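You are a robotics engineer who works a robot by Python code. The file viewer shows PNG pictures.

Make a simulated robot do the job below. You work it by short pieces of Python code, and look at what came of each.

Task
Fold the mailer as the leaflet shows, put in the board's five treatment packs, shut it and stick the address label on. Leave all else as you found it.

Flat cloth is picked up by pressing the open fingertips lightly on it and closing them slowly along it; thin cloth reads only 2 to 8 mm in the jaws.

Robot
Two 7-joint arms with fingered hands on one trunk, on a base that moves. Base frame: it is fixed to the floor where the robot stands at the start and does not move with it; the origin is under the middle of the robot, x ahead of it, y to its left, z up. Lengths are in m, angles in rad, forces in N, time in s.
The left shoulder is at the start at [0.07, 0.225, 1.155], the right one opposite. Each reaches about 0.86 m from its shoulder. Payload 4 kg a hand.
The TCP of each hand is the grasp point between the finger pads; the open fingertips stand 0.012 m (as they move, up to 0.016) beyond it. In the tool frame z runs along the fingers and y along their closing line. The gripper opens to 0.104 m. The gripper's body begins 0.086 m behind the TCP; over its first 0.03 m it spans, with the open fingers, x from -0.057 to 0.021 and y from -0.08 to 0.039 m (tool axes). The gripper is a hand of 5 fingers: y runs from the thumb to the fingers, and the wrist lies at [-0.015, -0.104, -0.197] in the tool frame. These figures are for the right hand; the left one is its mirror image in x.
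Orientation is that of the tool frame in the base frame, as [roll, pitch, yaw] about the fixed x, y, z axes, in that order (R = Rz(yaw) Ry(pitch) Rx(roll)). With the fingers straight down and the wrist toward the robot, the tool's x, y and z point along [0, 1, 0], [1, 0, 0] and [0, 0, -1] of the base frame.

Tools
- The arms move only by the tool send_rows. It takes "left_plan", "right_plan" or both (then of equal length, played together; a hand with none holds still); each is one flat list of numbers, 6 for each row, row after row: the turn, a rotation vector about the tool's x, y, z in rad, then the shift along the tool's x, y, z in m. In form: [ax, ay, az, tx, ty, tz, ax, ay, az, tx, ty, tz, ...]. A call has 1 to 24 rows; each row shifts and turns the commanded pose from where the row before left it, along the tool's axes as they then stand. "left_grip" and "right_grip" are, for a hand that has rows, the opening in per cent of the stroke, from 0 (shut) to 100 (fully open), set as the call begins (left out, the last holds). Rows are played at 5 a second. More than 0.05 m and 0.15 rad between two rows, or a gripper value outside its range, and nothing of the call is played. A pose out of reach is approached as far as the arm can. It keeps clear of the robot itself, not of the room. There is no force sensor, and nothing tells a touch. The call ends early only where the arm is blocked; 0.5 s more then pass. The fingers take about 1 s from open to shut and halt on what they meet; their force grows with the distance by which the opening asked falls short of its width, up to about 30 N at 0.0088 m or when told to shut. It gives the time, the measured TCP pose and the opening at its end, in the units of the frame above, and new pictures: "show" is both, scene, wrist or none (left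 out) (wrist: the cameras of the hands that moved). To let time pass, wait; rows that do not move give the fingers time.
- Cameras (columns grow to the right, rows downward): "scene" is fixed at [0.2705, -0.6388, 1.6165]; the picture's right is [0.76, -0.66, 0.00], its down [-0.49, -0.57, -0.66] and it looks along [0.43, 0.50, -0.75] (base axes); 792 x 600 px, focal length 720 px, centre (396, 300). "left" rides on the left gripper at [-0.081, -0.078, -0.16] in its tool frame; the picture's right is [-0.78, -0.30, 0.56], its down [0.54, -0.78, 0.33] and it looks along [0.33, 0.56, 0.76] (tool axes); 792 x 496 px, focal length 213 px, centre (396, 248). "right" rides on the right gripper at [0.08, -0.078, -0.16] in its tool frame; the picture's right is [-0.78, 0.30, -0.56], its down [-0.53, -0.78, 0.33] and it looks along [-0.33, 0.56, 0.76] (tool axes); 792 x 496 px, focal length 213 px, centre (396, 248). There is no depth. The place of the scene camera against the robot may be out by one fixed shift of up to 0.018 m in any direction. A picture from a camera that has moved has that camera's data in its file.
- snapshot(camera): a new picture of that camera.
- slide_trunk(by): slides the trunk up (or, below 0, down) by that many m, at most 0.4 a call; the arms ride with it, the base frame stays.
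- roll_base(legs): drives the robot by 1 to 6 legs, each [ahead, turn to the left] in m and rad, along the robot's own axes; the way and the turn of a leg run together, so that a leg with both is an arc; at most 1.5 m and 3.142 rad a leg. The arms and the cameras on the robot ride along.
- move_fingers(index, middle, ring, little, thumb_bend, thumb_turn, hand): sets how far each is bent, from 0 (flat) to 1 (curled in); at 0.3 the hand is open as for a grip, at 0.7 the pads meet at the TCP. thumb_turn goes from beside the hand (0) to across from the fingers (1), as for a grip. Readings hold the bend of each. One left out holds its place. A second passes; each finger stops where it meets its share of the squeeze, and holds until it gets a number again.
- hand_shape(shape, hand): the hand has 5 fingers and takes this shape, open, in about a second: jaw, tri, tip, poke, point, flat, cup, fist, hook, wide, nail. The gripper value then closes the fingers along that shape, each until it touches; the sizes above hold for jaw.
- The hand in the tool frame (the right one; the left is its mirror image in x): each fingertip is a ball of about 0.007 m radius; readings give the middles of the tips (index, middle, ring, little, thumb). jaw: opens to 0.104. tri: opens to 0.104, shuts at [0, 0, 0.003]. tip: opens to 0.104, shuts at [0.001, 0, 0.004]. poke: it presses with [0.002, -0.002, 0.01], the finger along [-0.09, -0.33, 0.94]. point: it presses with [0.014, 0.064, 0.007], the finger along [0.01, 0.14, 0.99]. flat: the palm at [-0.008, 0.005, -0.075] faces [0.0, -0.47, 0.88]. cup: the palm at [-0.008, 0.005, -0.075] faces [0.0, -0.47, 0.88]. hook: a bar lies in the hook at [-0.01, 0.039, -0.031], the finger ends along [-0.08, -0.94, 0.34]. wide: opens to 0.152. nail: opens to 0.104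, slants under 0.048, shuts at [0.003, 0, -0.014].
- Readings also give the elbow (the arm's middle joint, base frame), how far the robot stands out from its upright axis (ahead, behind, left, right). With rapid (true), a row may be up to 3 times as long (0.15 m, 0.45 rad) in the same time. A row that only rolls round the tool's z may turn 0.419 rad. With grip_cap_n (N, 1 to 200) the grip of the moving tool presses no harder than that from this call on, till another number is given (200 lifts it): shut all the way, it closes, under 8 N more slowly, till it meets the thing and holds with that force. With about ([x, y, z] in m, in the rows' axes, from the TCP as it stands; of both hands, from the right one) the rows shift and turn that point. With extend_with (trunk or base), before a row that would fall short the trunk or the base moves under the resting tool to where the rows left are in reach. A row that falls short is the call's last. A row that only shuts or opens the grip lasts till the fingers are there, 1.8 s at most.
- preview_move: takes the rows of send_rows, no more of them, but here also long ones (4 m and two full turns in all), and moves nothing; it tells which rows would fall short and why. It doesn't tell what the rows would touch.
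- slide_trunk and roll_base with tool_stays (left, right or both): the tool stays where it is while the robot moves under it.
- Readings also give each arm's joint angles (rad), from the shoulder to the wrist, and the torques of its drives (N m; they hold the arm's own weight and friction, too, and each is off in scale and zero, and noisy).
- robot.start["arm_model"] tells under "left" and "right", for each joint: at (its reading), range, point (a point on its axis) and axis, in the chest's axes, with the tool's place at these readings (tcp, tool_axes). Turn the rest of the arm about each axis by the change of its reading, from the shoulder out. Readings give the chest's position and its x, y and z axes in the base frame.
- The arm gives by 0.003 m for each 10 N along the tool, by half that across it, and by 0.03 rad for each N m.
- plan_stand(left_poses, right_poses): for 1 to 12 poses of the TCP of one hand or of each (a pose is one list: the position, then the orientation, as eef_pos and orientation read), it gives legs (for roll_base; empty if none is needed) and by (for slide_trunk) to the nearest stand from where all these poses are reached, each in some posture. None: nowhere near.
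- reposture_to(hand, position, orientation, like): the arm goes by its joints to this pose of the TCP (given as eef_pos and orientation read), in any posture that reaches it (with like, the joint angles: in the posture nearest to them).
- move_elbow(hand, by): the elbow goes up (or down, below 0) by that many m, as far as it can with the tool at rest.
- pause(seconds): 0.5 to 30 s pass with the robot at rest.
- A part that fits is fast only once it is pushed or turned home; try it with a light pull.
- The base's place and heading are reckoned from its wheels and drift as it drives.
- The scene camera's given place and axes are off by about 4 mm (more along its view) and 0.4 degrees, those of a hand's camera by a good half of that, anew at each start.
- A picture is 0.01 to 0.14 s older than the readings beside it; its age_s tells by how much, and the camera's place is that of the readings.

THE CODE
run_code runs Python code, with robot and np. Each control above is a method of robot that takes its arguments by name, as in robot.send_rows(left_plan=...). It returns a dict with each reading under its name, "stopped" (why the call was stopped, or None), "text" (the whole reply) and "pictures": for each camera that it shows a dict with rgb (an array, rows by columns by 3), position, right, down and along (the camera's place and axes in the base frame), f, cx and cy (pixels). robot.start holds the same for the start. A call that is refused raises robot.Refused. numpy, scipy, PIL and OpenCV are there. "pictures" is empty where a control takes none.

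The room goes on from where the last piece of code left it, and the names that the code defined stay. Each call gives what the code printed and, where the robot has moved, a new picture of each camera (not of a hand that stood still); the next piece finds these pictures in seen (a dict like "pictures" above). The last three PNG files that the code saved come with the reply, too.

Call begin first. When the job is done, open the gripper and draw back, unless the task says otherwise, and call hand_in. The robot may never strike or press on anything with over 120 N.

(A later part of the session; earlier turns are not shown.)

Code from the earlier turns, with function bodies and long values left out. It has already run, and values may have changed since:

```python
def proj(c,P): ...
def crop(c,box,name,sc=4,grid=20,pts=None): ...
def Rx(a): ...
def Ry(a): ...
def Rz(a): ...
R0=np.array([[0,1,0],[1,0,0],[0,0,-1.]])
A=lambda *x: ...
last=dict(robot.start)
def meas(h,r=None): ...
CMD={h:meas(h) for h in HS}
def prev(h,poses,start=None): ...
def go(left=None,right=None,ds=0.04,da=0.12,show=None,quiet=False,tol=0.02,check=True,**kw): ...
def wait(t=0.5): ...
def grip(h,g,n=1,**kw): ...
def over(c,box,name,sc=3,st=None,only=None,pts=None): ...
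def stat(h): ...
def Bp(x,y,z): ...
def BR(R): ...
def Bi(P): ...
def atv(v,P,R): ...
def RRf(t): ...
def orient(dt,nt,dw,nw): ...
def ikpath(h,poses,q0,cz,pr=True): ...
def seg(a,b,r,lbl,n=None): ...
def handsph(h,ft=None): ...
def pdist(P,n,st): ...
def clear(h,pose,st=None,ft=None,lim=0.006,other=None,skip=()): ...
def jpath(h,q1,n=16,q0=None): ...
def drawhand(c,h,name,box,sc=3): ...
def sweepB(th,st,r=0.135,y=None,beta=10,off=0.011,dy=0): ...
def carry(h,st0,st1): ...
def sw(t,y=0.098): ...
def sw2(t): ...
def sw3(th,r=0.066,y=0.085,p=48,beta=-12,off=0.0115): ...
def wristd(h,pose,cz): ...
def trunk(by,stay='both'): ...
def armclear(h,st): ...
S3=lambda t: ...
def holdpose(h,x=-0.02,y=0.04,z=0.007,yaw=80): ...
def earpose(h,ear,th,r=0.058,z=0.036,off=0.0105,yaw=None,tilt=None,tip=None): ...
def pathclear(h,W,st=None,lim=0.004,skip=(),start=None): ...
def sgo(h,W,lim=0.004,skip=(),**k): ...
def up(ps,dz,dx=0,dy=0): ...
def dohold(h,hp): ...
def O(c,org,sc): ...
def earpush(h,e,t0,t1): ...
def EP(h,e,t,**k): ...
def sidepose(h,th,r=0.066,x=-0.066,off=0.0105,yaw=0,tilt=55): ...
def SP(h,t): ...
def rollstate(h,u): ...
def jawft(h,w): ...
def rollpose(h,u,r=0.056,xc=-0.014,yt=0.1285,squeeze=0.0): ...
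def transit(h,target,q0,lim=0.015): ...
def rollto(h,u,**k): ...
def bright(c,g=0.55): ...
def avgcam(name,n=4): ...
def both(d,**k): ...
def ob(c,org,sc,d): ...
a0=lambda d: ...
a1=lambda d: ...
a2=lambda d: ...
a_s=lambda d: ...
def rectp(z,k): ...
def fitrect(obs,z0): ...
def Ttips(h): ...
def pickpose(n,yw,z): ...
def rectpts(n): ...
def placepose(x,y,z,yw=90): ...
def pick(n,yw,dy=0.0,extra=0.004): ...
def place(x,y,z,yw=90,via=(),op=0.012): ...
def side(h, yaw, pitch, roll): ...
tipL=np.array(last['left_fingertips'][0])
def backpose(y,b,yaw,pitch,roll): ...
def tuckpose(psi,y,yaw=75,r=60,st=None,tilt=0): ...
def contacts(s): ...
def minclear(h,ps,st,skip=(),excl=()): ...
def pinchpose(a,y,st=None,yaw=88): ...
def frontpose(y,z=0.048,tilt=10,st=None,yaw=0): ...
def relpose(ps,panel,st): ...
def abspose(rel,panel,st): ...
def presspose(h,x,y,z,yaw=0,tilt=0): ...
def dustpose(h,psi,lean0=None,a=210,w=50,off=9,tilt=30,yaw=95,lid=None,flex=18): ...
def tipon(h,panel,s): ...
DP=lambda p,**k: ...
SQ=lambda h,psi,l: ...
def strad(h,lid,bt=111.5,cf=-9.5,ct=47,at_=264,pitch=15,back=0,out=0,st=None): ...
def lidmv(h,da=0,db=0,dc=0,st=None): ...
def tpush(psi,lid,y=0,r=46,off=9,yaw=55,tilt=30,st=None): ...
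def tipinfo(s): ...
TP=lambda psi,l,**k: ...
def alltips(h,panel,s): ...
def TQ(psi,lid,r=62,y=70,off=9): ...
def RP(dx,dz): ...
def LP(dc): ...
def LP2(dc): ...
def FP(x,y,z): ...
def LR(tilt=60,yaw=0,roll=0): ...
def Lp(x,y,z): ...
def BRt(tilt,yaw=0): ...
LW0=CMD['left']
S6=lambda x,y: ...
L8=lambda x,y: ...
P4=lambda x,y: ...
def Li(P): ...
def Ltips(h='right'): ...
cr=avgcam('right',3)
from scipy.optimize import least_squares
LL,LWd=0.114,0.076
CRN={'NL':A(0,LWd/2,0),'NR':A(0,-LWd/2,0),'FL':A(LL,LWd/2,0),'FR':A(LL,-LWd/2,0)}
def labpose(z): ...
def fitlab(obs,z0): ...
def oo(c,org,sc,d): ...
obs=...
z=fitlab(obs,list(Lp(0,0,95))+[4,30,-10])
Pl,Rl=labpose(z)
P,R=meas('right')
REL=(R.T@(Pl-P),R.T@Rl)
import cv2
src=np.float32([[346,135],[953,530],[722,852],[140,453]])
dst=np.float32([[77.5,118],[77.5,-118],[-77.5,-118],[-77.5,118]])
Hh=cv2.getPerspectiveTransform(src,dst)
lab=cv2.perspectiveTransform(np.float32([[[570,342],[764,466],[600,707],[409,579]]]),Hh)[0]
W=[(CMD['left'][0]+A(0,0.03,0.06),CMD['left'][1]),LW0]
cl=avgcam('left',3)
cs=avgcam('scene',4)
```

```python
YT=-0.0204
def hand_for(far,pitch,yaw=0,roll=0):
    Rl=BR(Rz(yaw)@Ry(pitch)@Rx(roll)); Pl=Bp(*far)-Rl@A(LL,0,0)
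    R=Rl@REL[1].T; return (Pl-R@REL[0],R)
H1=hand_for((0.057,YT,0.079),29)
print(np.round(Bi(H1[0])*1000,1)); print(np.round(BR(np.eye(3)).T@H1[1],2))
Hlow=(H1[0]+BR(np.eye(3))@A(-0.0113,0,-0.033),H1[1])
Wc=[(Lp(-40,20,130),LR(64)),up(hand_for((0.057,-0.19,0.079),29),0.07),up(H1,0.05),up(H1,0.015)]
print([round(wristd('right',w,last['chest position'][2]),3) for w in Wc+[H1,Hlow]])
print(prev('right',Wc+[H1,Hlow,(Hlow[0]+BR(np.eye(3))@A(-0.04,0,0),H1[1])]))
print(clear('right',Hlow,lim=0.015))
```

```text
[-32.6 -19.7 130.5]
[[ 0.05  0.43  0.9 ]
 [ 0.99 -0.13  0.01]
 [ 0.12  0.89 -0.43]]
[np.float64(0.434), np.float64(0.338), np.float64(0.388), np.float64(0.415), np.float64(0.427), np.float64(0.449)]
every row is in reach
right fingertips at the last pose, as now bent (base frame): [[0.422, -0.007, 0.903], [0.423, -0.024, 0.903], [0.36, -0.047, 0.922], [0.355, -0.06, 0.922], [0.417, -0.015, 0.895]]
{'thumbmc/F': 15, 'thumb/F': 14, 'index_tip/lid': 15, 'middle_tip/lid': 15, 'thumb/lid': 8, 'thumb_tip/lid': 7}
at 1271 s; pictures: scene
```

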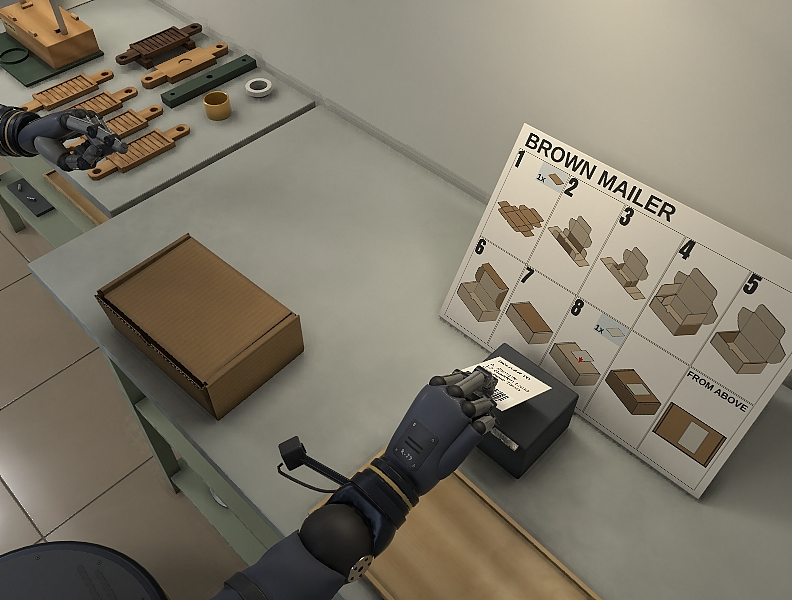

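```python
go(right=Wc,ds=0.02,da=0.06,quiet=True); wait(0.6); stat('right'); print(last['right_fingertips'],np.round(last['right_joint angles'],2))
RLp=BR(Rz(-75)@Ry(-38)@R0)
def LF(x,y,z): return atv(tipL,Bp(x/1000,y/1000,z/1000),RLp)
print(last['left_fingertips'][0],tipL)
WL=[LF(42,90,190),LF(42,60,125)]
print([round(wristd('left',w,last['chest position'][2]),3) for w in WL+[LF(42,-20,88)]])
print(prev('left',WL+[LF(42,-20,110),LF(42,-20,88)]))
print(clear('left',LF(42,-20,89),lim=0.02,other=(Hlow,)))
```

```text
right tips [[-25.1, -7.5, 152.0], [-30.3, -15.9, 143.7]] err [1.8 4.7 4.1] [-0.3  0.  -0.2] tq [4.23, -3.26, -0.87, 5.56, -0.88, -0.14, -0.12]
[[0.0081, 0.0035, 0.0039], [-0.0102, 0.0054, 0.0028], [-0.0258, -0.0041, -0.0646], [-0.0372, -0.0048, -0.0718], [-0.0015, -0.005, 0.0028]] [-0.1   0.21 -0.87  1.87  1.43  0.83 -1.37]
[-0.0138, 0.0631, 0.0003] [-0.0141  0.0632  0.0001]
[np.float64(0.463), np.float64(0.494), np.float64(0.515)]
every row is in reach
left fingertips at the last pose, as now bent (base frame): [[0.54, 0.001, 0.885], [0.528, 0.094, 0.888], [0.539, 0.105, 0.89], [0.549, 0.112, 0.894], [0.52, 0.039, 0.886]]
{'middle/B': 17, 'ring/B': 6, 'ring_tip/B': 19, 'little/B': -1, 'little_tip/B': 14, 'index/lid': 8, 'index_tip/lid': 2, 'middle/lid': -8, 'middle_tip/lid': 6, 'ring/lid': -8, 'ring_tip/lid': 7, 'little/lid': -4, 'little_tip/lid': 10, 'thumbmc/lid': -6, 'thumb/lid': 0, 'thumb_tip/lid': 4, 'little/dL': 19, 'little_tip/dL': 19, 'thumbmc/dL': 14, 'thumbmc/SL': 19, 'thumbmc/TL': 13, 'thumbmc/IL': 14}
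at 1279 s; pictures: scene, right
```

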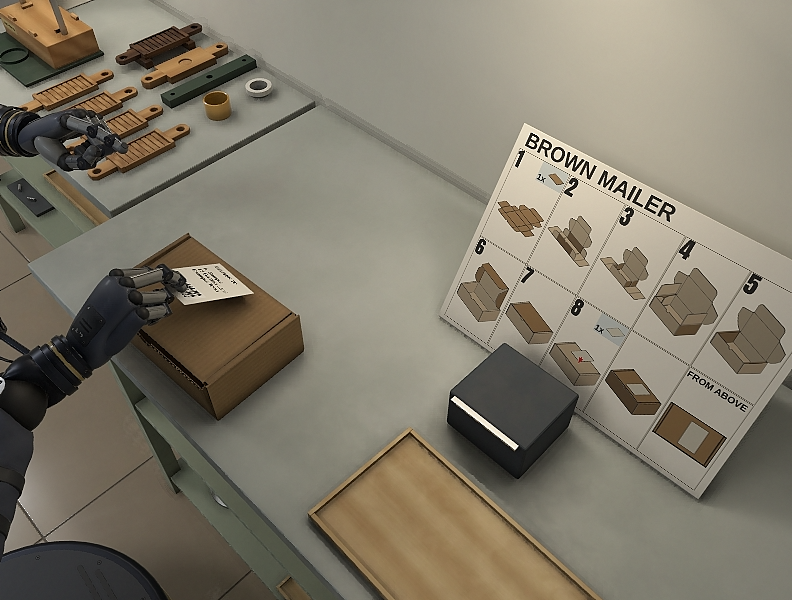

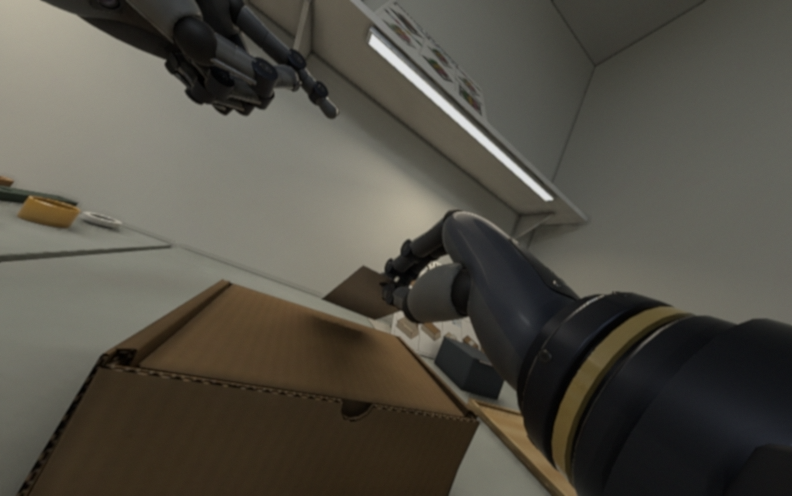

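```python
for tilt in (20,10,0):
    RLp=BR(Rz(-70)@Ry(-tilt)@R0)
    print(tilt,clear('left',LF(42,-20,89),lim=0.02,other=(Hlow,)), round(wristd('left',LF(42,-20,89),last['chest position'][2]),3))
RLp=BR(Rz(-70)@Ry(-8)@R0)
WL=[LF(42,90,200),LF(45,60,125)]
print(prev('left',WL+[LF(42,-20,110),LF(42,-20,88)]))
print(pathclear('left',WL))
```

```text
20 {'index/lid': 10, 'index_tip/lid': 2, 'middle/lid': 13, 'ring/lid': 16, 'thumb/lid': 18, 'thumb_tip/lid': 17} 0.464
10 {'index/lid': 10, 'index_tip/lid': 2} 0.457
0 {'index/lid': 10, 'index_tip/lid': 2} 0.459
every row is in reach
left fingertips at the last pose, as now bent (base frame): [[0.54, 0.001, 0.885], [0.525, 0.081, 0.933], [0.537, 0.091, 0.938], [0.547, 0.097, 0.942], [0.52, 0.032, 0.908]]
{}
at 1279 s; pictures: scene
```

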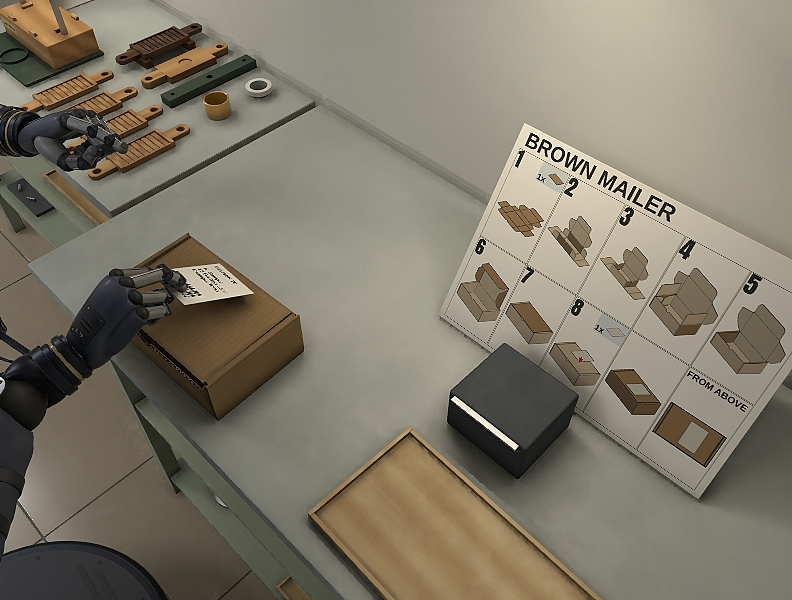

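```python
sgo('left',WL); wait(0.6); stat('left'); stat('right')
cl=avgcam('left',3); cr=avgcam('right',3); cs=avgcam('scene',3)
P,R=meas('right'); Pl,Rl=P+R@REL[0],R@REL[1]
pts=[Pl+Rl@CRN[k] for k in CRN]
print([np.round(Bi(p)*1000,1) for p in pts])
crop(cs,(130,220,290,340),'a.png',7,pts=pts)
print([np.round(proj(cl,p)) for p in pts])
u,v=proj(cl,np.mean(pts,0)); ol_=(int(u)-80,int(v)-70); print(ol_)
crop(cl,(ol_[0],ol_[1],ol_[0]+160,ol_[1]+140),'b.png',7,pts=pts)
crop(cr,(280,220,480,380),'c.png',5,pts=pts)
```

```text
left tips [[47.8, 62.1, 123.5], [31.2, 95.3, 146.1]] err [ 2.6  2.1 -1.3] [ 0.1 -0.2 -0.1] tq [13.7, 4.84, 5.62, 3.68, 0.06, 1.0, -0.02]
right tips [[-24.9, -7.6, 151.8], [-30.0, -16.1, 143.5]] err [2.1 4.6 3.9] [-0.3  0.1 -0.1] tq [4.57, -2.86, -0.81, 5.42, -0.89, -0.12, -0.08]
[array([-40.3,  22.1, 153. ]), array([-40.5, -53.9, 153.4]), array([59.2, 21.6, 97.5]), array([ 59. , -54.4,  97.8])]
[array([458., 137.]), array([452.,  91.]), array([400., 214.]), array([402., 173.])]
(342, 89)
at 1283 s; pictures: scene, left, a.png, b.png, c.png
```

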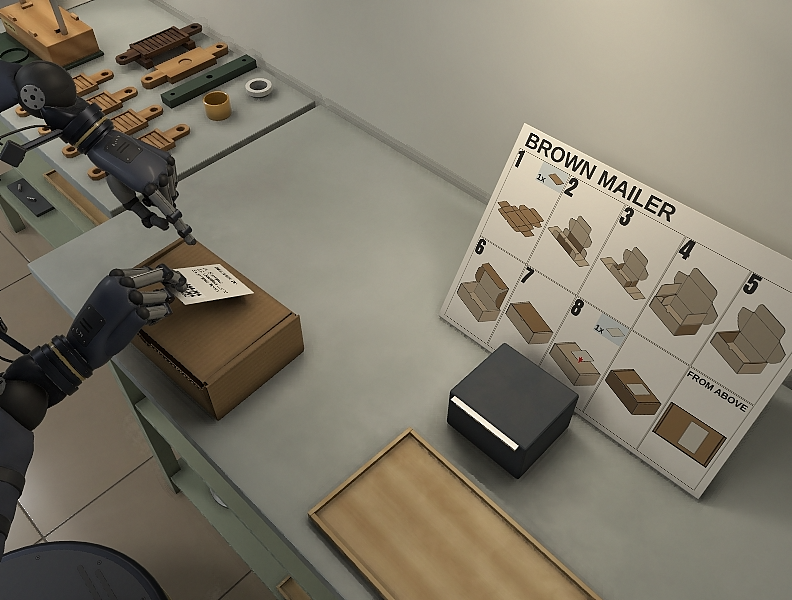

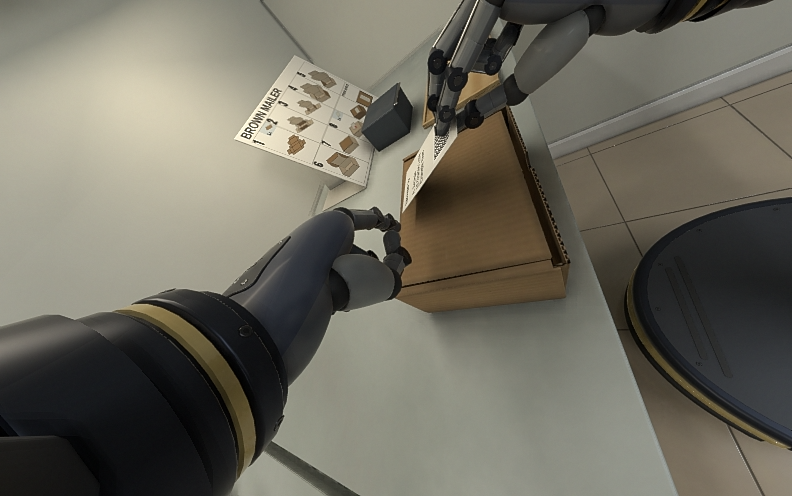

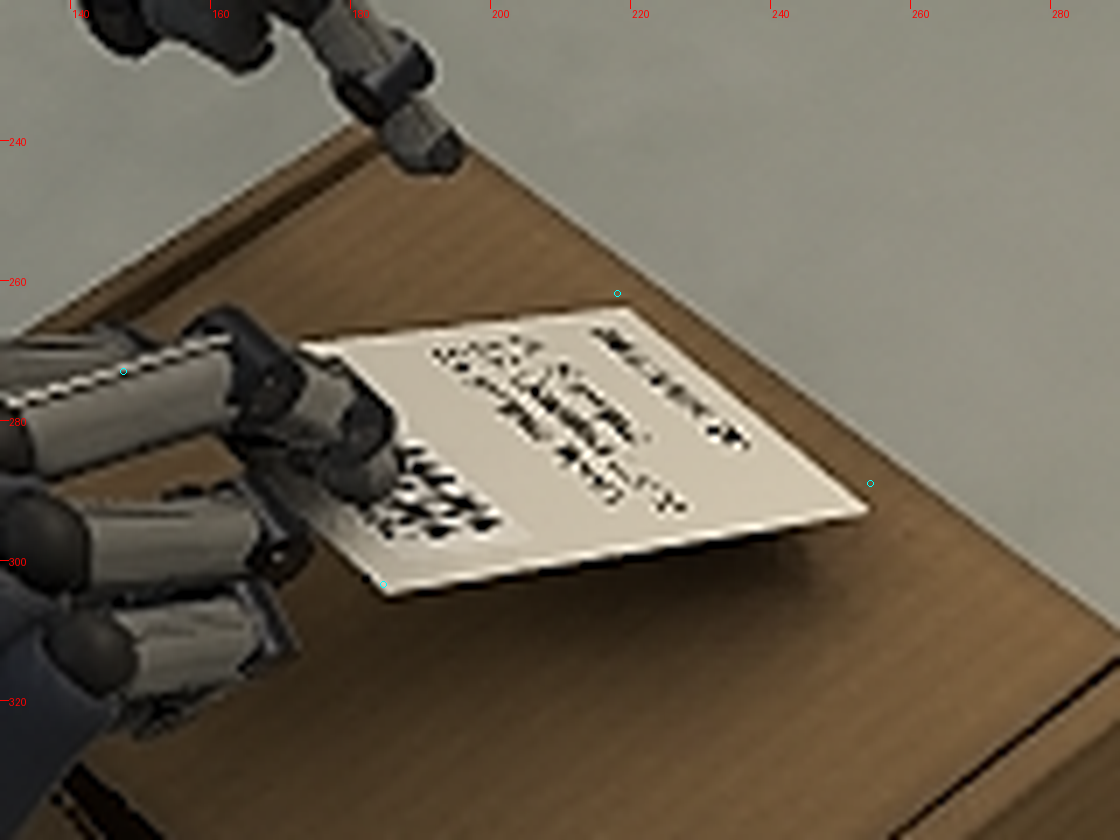

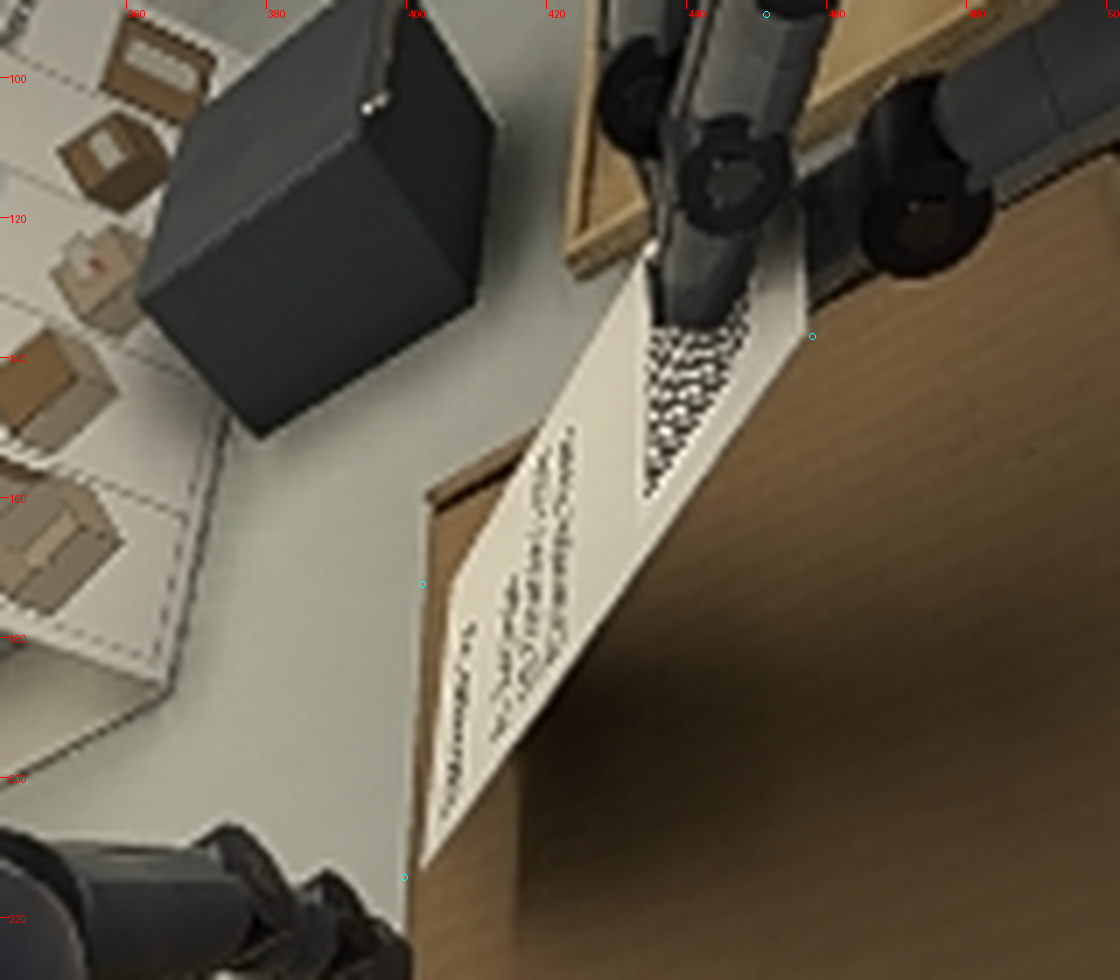

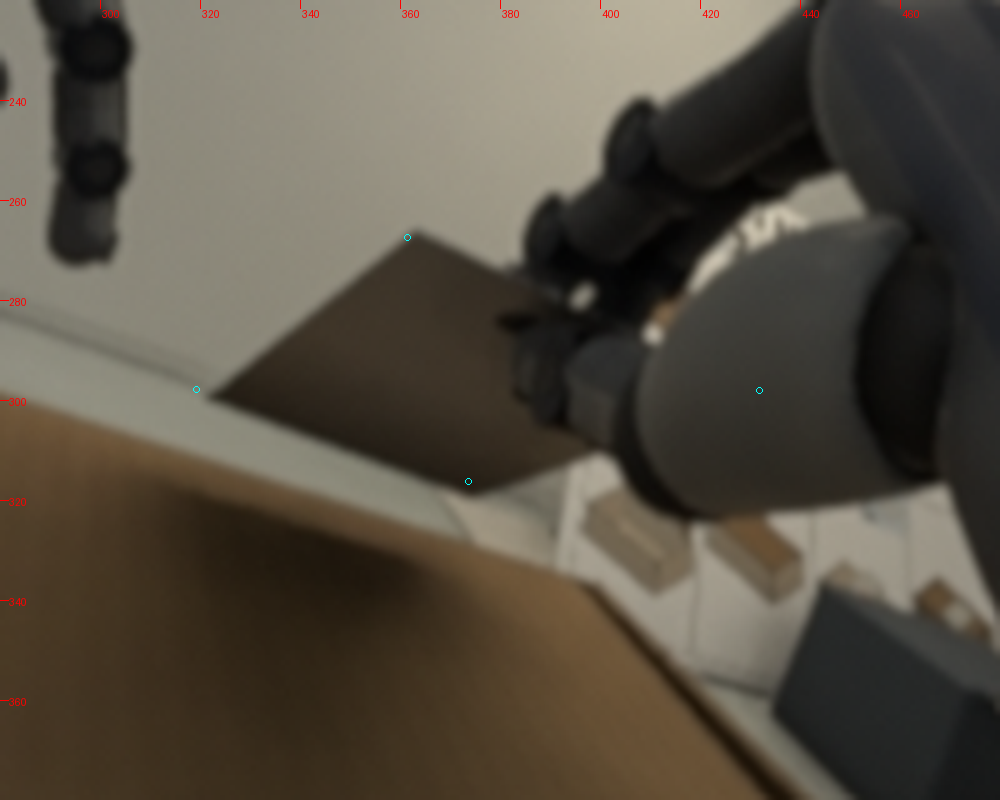

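```python
obs=oo(cs,(130,220),7,{'FL':(626,306),'FR':(872,512),'NR':(386,597)})+oo(cl,(342,89),7,{'FL':(422,870),'FR':(453,583),'NL':(807,329)})+oo(cr,(280,220),5,{'FL':(207,399),'FR':(472,497),'NL':(413,227)})
from scipy.spatial.transform import Rotation as Rot
z=fitlab(obs,list(Pl)+[7.5,30,0]); Pl,Rl=labpose(z)
print({k:np.round(Bi(Pl+Rl@CRN[k])*1000,1) for k in CRN})
REL=(R.T@(Pl-P),R.T@Rl)
def goto_meas(h,pose,n=3,ds=0.005):
    # servo the measured pose on to the target
    for i in range(n):
        P,R=meas(h); dP=pose[0]-P; dR=pose[1]@R.T
        if np.linalg.norm(dP)<0.001 and np.linalg.norm(Rot.from_matrix(dR).as_rotvec())<0.006: break
        go(**{h:(CMD[h][0]+dP*(1 if i==0 else 0.7),dR@CMD[h][1])},ds=ds,quiet=True,check=False); wait(0.6)
    P,R=meas(h); print('resid',np.round((P-pose[0])*1000,1))
pitch=z[4]; print(pitch)
goto_meas('right',hand_for((0.057,YT,0.084),pitch))
cl=avgcam('left',3); cr=avgcam('right',3); cs=avgcam('scene',3)
P,R=meas('right'); Pl,Rl=P+R@REL[0],R@REL[1]
pts=[Pl+Rl@CRN[k] for k in CRN]
print([np.round(Bi(p)*1000,1) for p in pts])
TG=[Bp(x,YT+y,zz) for x,zz in ((0.057,0.0785),(-0.057,0.0755)) for y in (0.038,-0.038)]
crop(cs,(130,230,290,350),'a.png',7,pts=pts+TG)
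crop(cl,(342,89,502,249),'b.png',7,pts=pts+TG)
crop(cr,(280,220,480,380),'c.png',5,pts=pts+TG)
```

```text
[ 0.457  -0.0082  0.954 ] [ 6.3 30.8  1.4] res [-0.5  0.2 -0.6 -0.1 -0.9 -0.3 -1.  -0.  -0.9 -0.2 -0.7 -0.4 -0.8  0.3  0.4  0.9  0.3  1. ]
{'NL': array([-39.6,  21.2, 154.2]), 'NR': array([-42.2, -54.7, 152.7]), 'FL': array([58.2, 19.2, 95.8]), 'FR': array([ 55.7, -56.7,  94.3])}
30.819714131963554
resid [-0.1  0.9 -0. ]
[array([-40.8,  18.5, 142.2]), array([-41. , -57.5, 142.6]), array([57.1, 17.9, 83.7]), array([ 56.9, -58.1,  84.2])]
at 1287 s; pictures: scene, right, a.png, b.png, c.png
```

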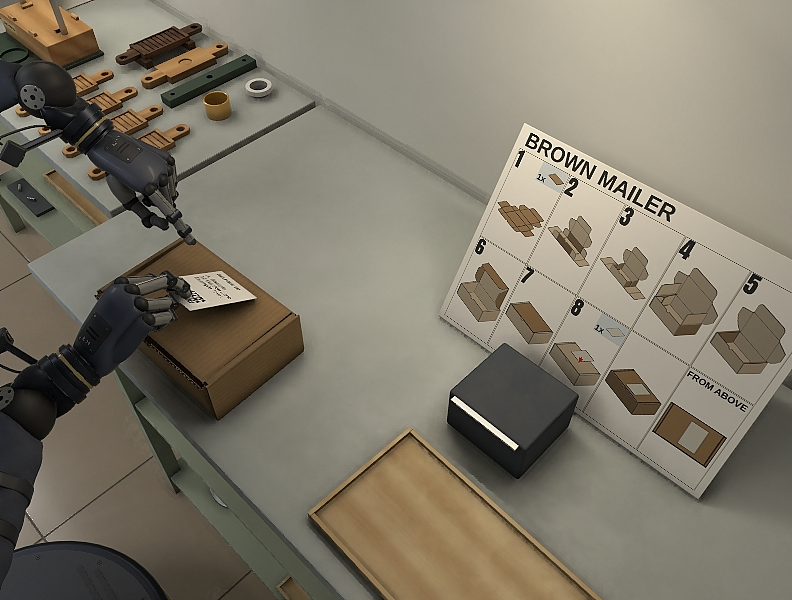

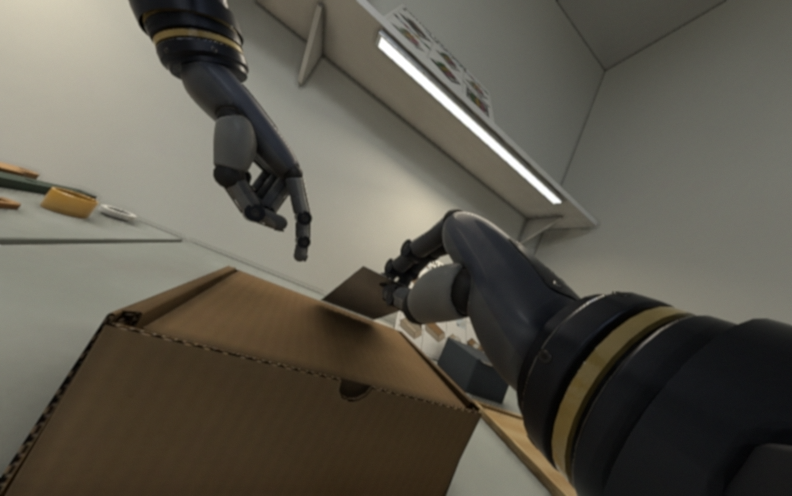

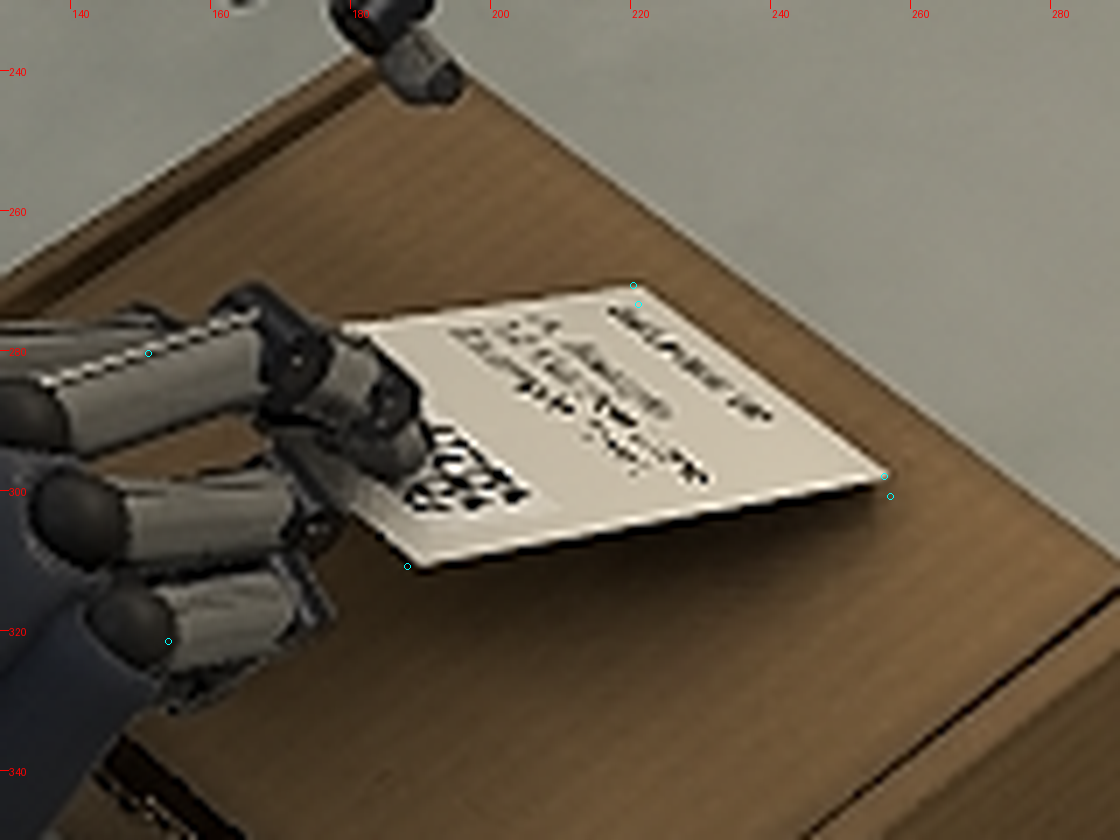

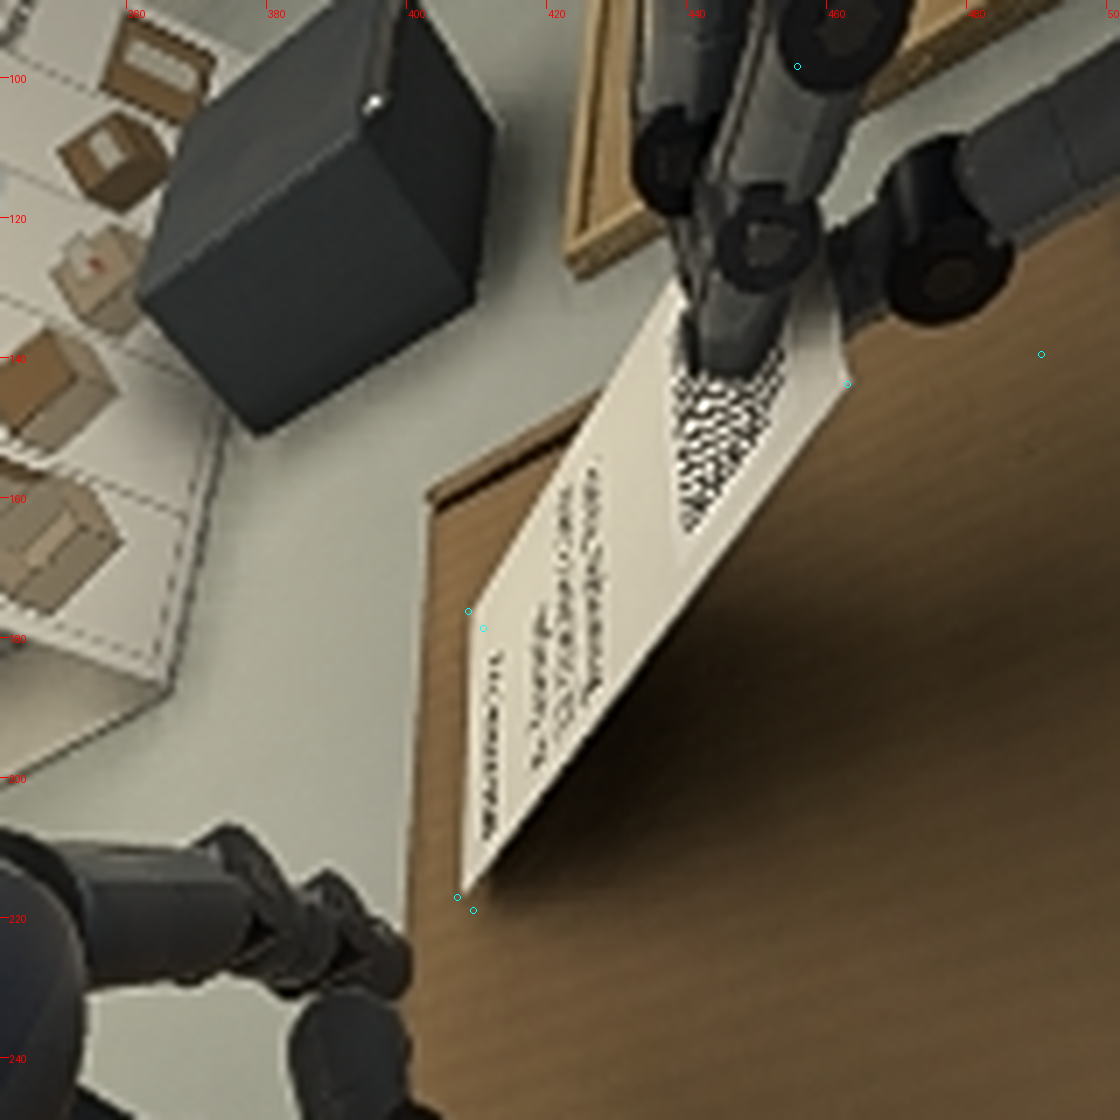

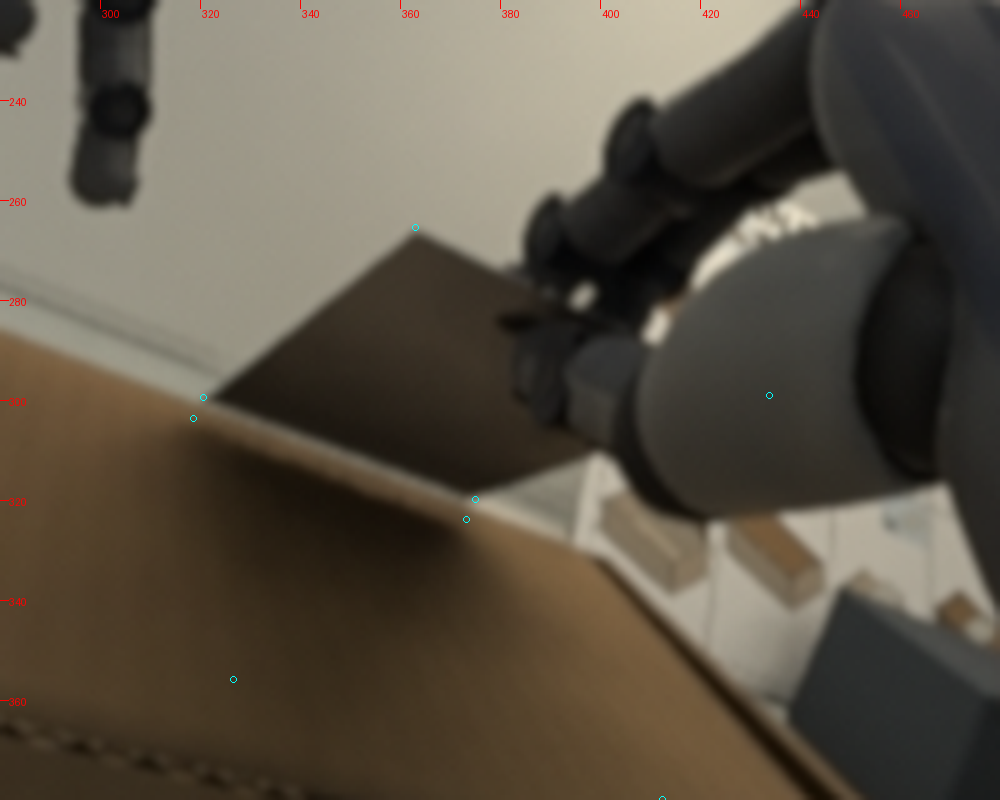

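```python
C0=(CMD['right'][0].copy(),CMD['right'][1].copy()); Bm=BR(np.eye(3))
def HP(p,dx=0,dz=0):
    d=A(-100*np.cos(np.radians(p))+100*np.cos(np.radians(pitch))+dx,0,100*np.sin(np.radians(p))-100*np.sin(np.radians(pitch))-5.5+dz)/1000
    return (C0[0]+Bm@d,C0[1])
grip('right',0,n=2,grip_cap_n=5); wait(0.5); print(last['right_fingertips'])
go(right=[HP(pitch,0,3),HP(pitch)]+[HP(p) for p in (29,27,25,23,21)],ds=0.004,quiet=True); wait(0.6); stat('right'); print(last['right_fingertips'])
cl=avgcam('left',3); cr=avgcam('right',3); cs=avgcam('scene',3)
crop(cs,(130,230,290,350),'a.png',7,pts=TG)
crop(cl,(372,89,532,249),'b.png',7,pts=TG)
crop(cr,(280,220,480,380),'c.png',5,pts=TG)
```

```text
[[0.0083, 0.0045, 0.0036], [-0.0086, 0.0068, 0.0037], [-0.0258, -0.0041, -0.0646], [-0.0363, -0.0051, -0.0694], [-0.0012, -0.0059, 0.0032]]
right tips [[-32.4, -9.9, 121.4], [-37.5, -18.5, 111.4]] err [3.2 2.6 3.7] [-0.1 -0.2 -0.1] tq [4.35, -2.2, -0.48, 5.29, -0.84, 0.07, -0.09]
[[0.0083, 0.0045, 0.0036], [-0.0094, 0.0057, 0.0037], [-0.0252, -0.0045, -0.0643], [-0.0363, -0.0051, -0.0694], [-0.0012, -0.0059, 0.0032]]
at 1290 s; pictures: scene, right, a.png, b.png, c.png
```

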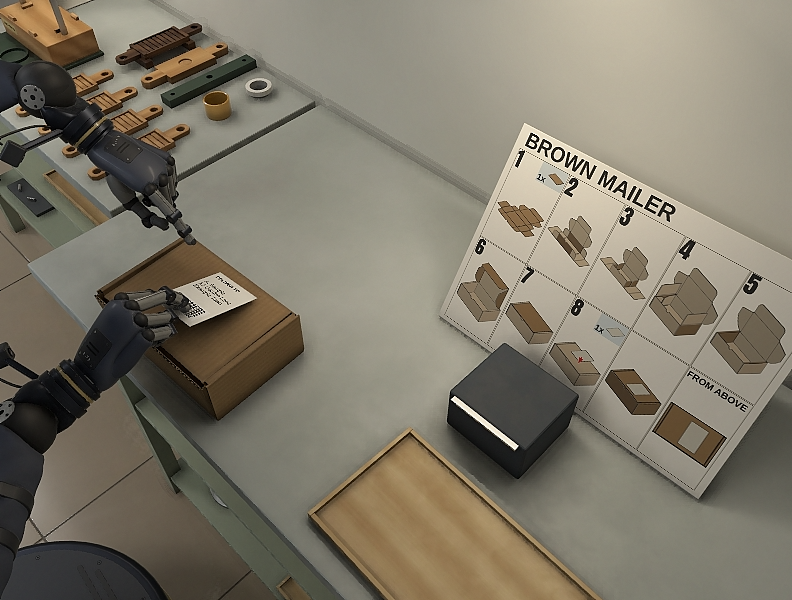

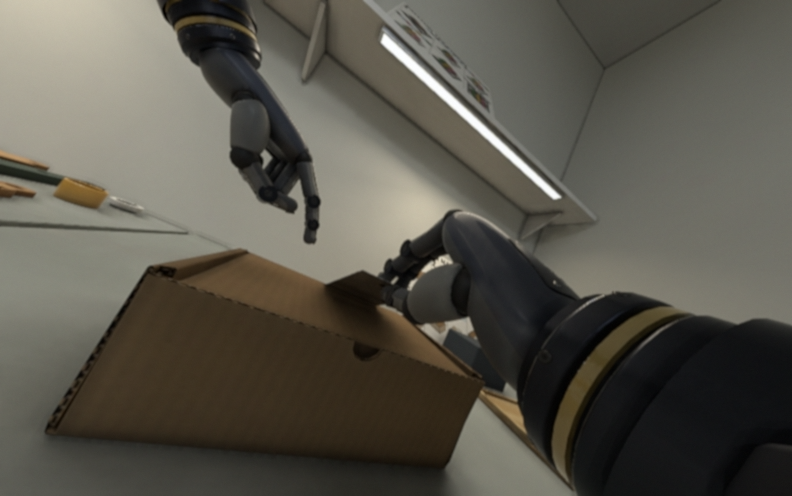

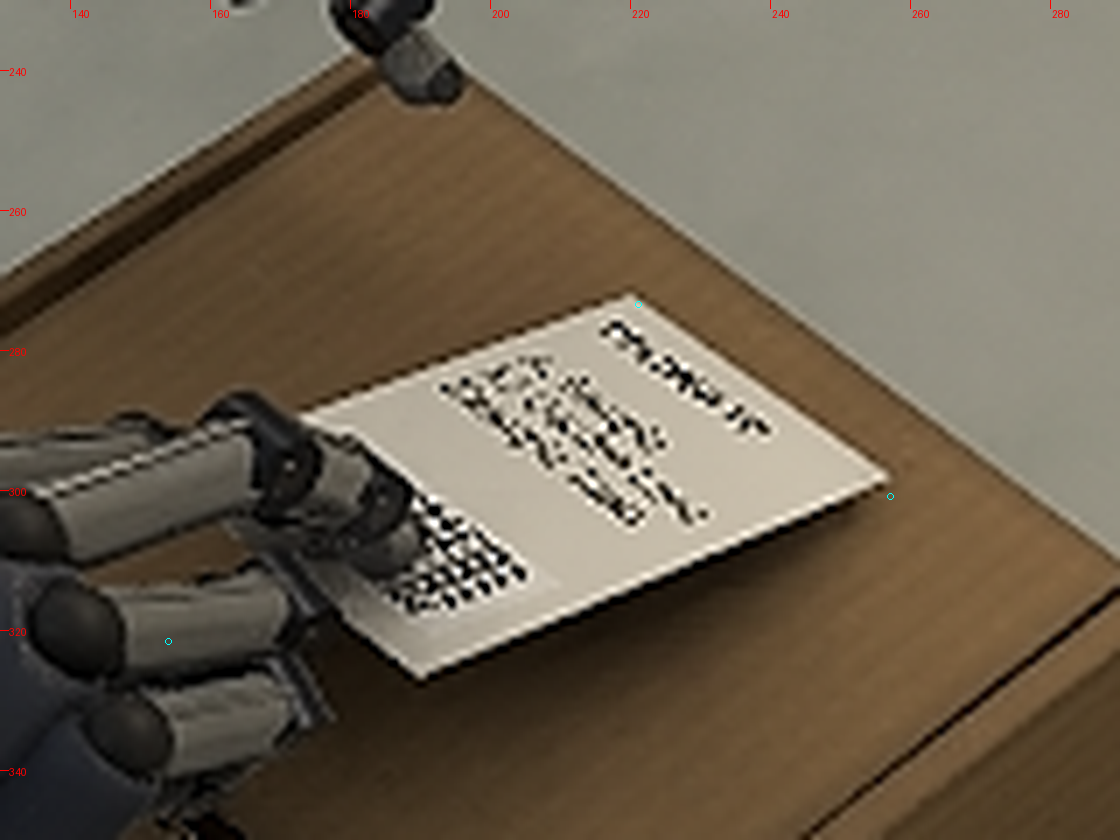

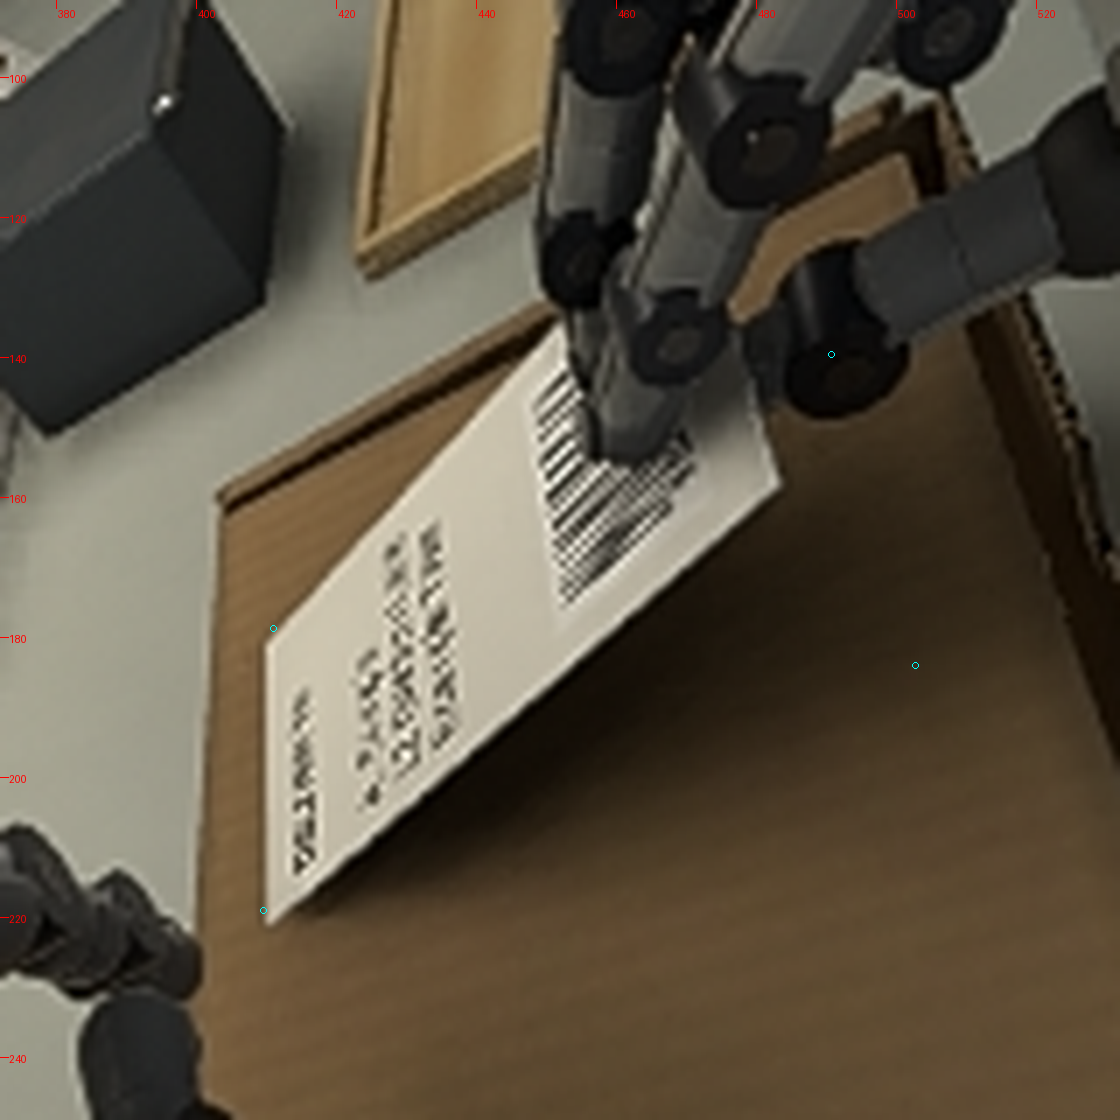

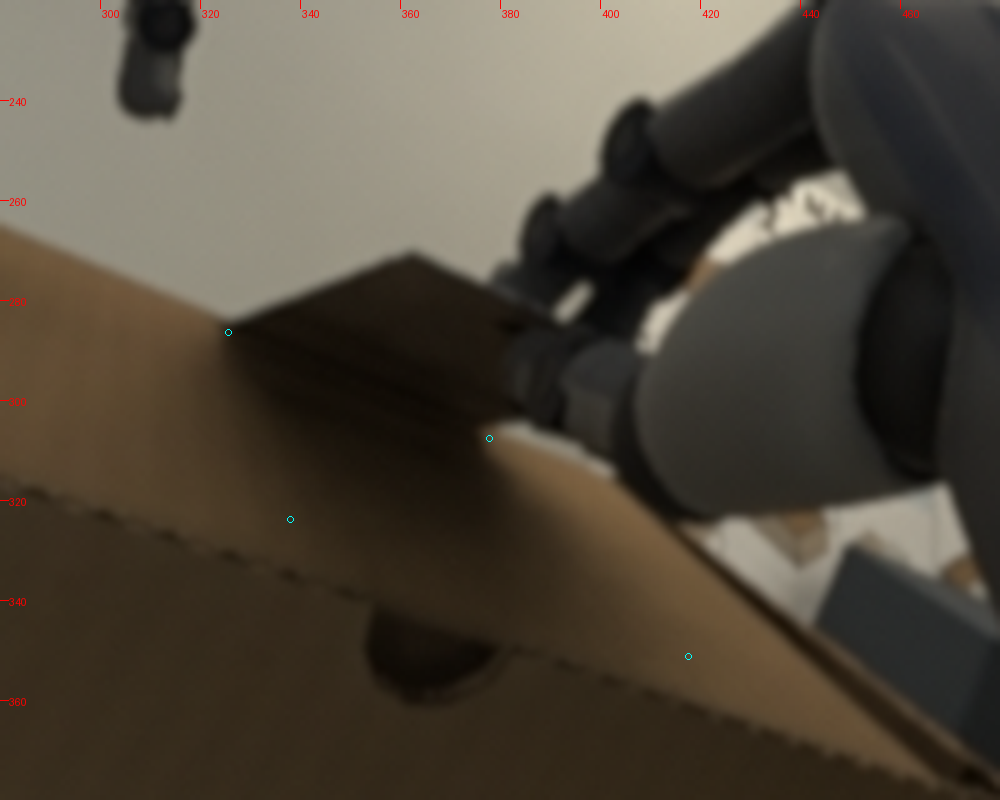

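```python
obs=oo(cs,(130,230),7,{'FL':(632,292),'FR':(892,478),'NR':(420,683)})+oo(cl,(372,89),7,{'FL':(267,928),'FR':(265,644),'NL':(783,485)})+oo(cr,(280,220),5,{'FL':(224,322),'FR':(478,429),'NL':(412,250)})
z=fitlab(obs,list(Pl)+[7.5,20,0]); Pl,Rl=labpose(z)
print({k:np.round(Bi(Pl+Rl@CRN[k])*1000,1) for k in CRN})
print(clear('right',(meas('right')[0]+HP(9)[0]-HP(21)[0],meas('right')[1]),lim=0.015))
go(right=[HP(p,-0.5) for p in (19,17,15,13,11,9.5)],ds=0.004,quiet=True); wait(0.6); stat('right'); print(last['right_fingertips'])
cl=avgcam('left',3); cr=avgcam('right',3); cs=avgcam('scene',3)
crop(cs,(130,240,290,360),'a.png',7,pts=TG)
crop(cl,(382,99,542,259),'b.png',7,pts=TG)
crop(bright(cr,0.6),(280,220,480,380),'c.png',5,pts=TG)
```

```text
[ 0.4497 -0.0134  0.9182] [ 9.5 19.8  0.3] res [-0.5  0.3 -0.4  0.1 -1.1  0.1 -1.  -0.9 -0.5 -0.2 -1.  -0.6 -1.2  0.4 -0.2  0.1  0.   0.8]
{'NL': array([-50.1,  17. , 117.8]), 'NR': array([-47.6, -58.9, 117.5]), 'FL': array([57.1, 20.7, 79.3]), 'FR': array([ 59.7, -55.2,  78.9])}
{'thumb/lid': 7, 'thumb_tip/lid': 6}
right tips [[-39.8, -11.6, 100.2], [-45.4, -19.6, 89.7]] err [1.6 0.9 1.9] [-0.1 -0.3 -0.2] tq [4.06, -2.24, -0.65, 5.42, -0.81, 0.09, -0.09]
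[[0.0083, 0.0045, 0.0036], [-0.0094, 0.0057, 0.0037], [-0.0252, -0.0045, -0.0643], [-0.0363, -0.0051, -0.0694], [-0.0007, -0.0066, 0.003]]
at 1292 s; pictures: scene, right, a.png, b.png, c.png
```

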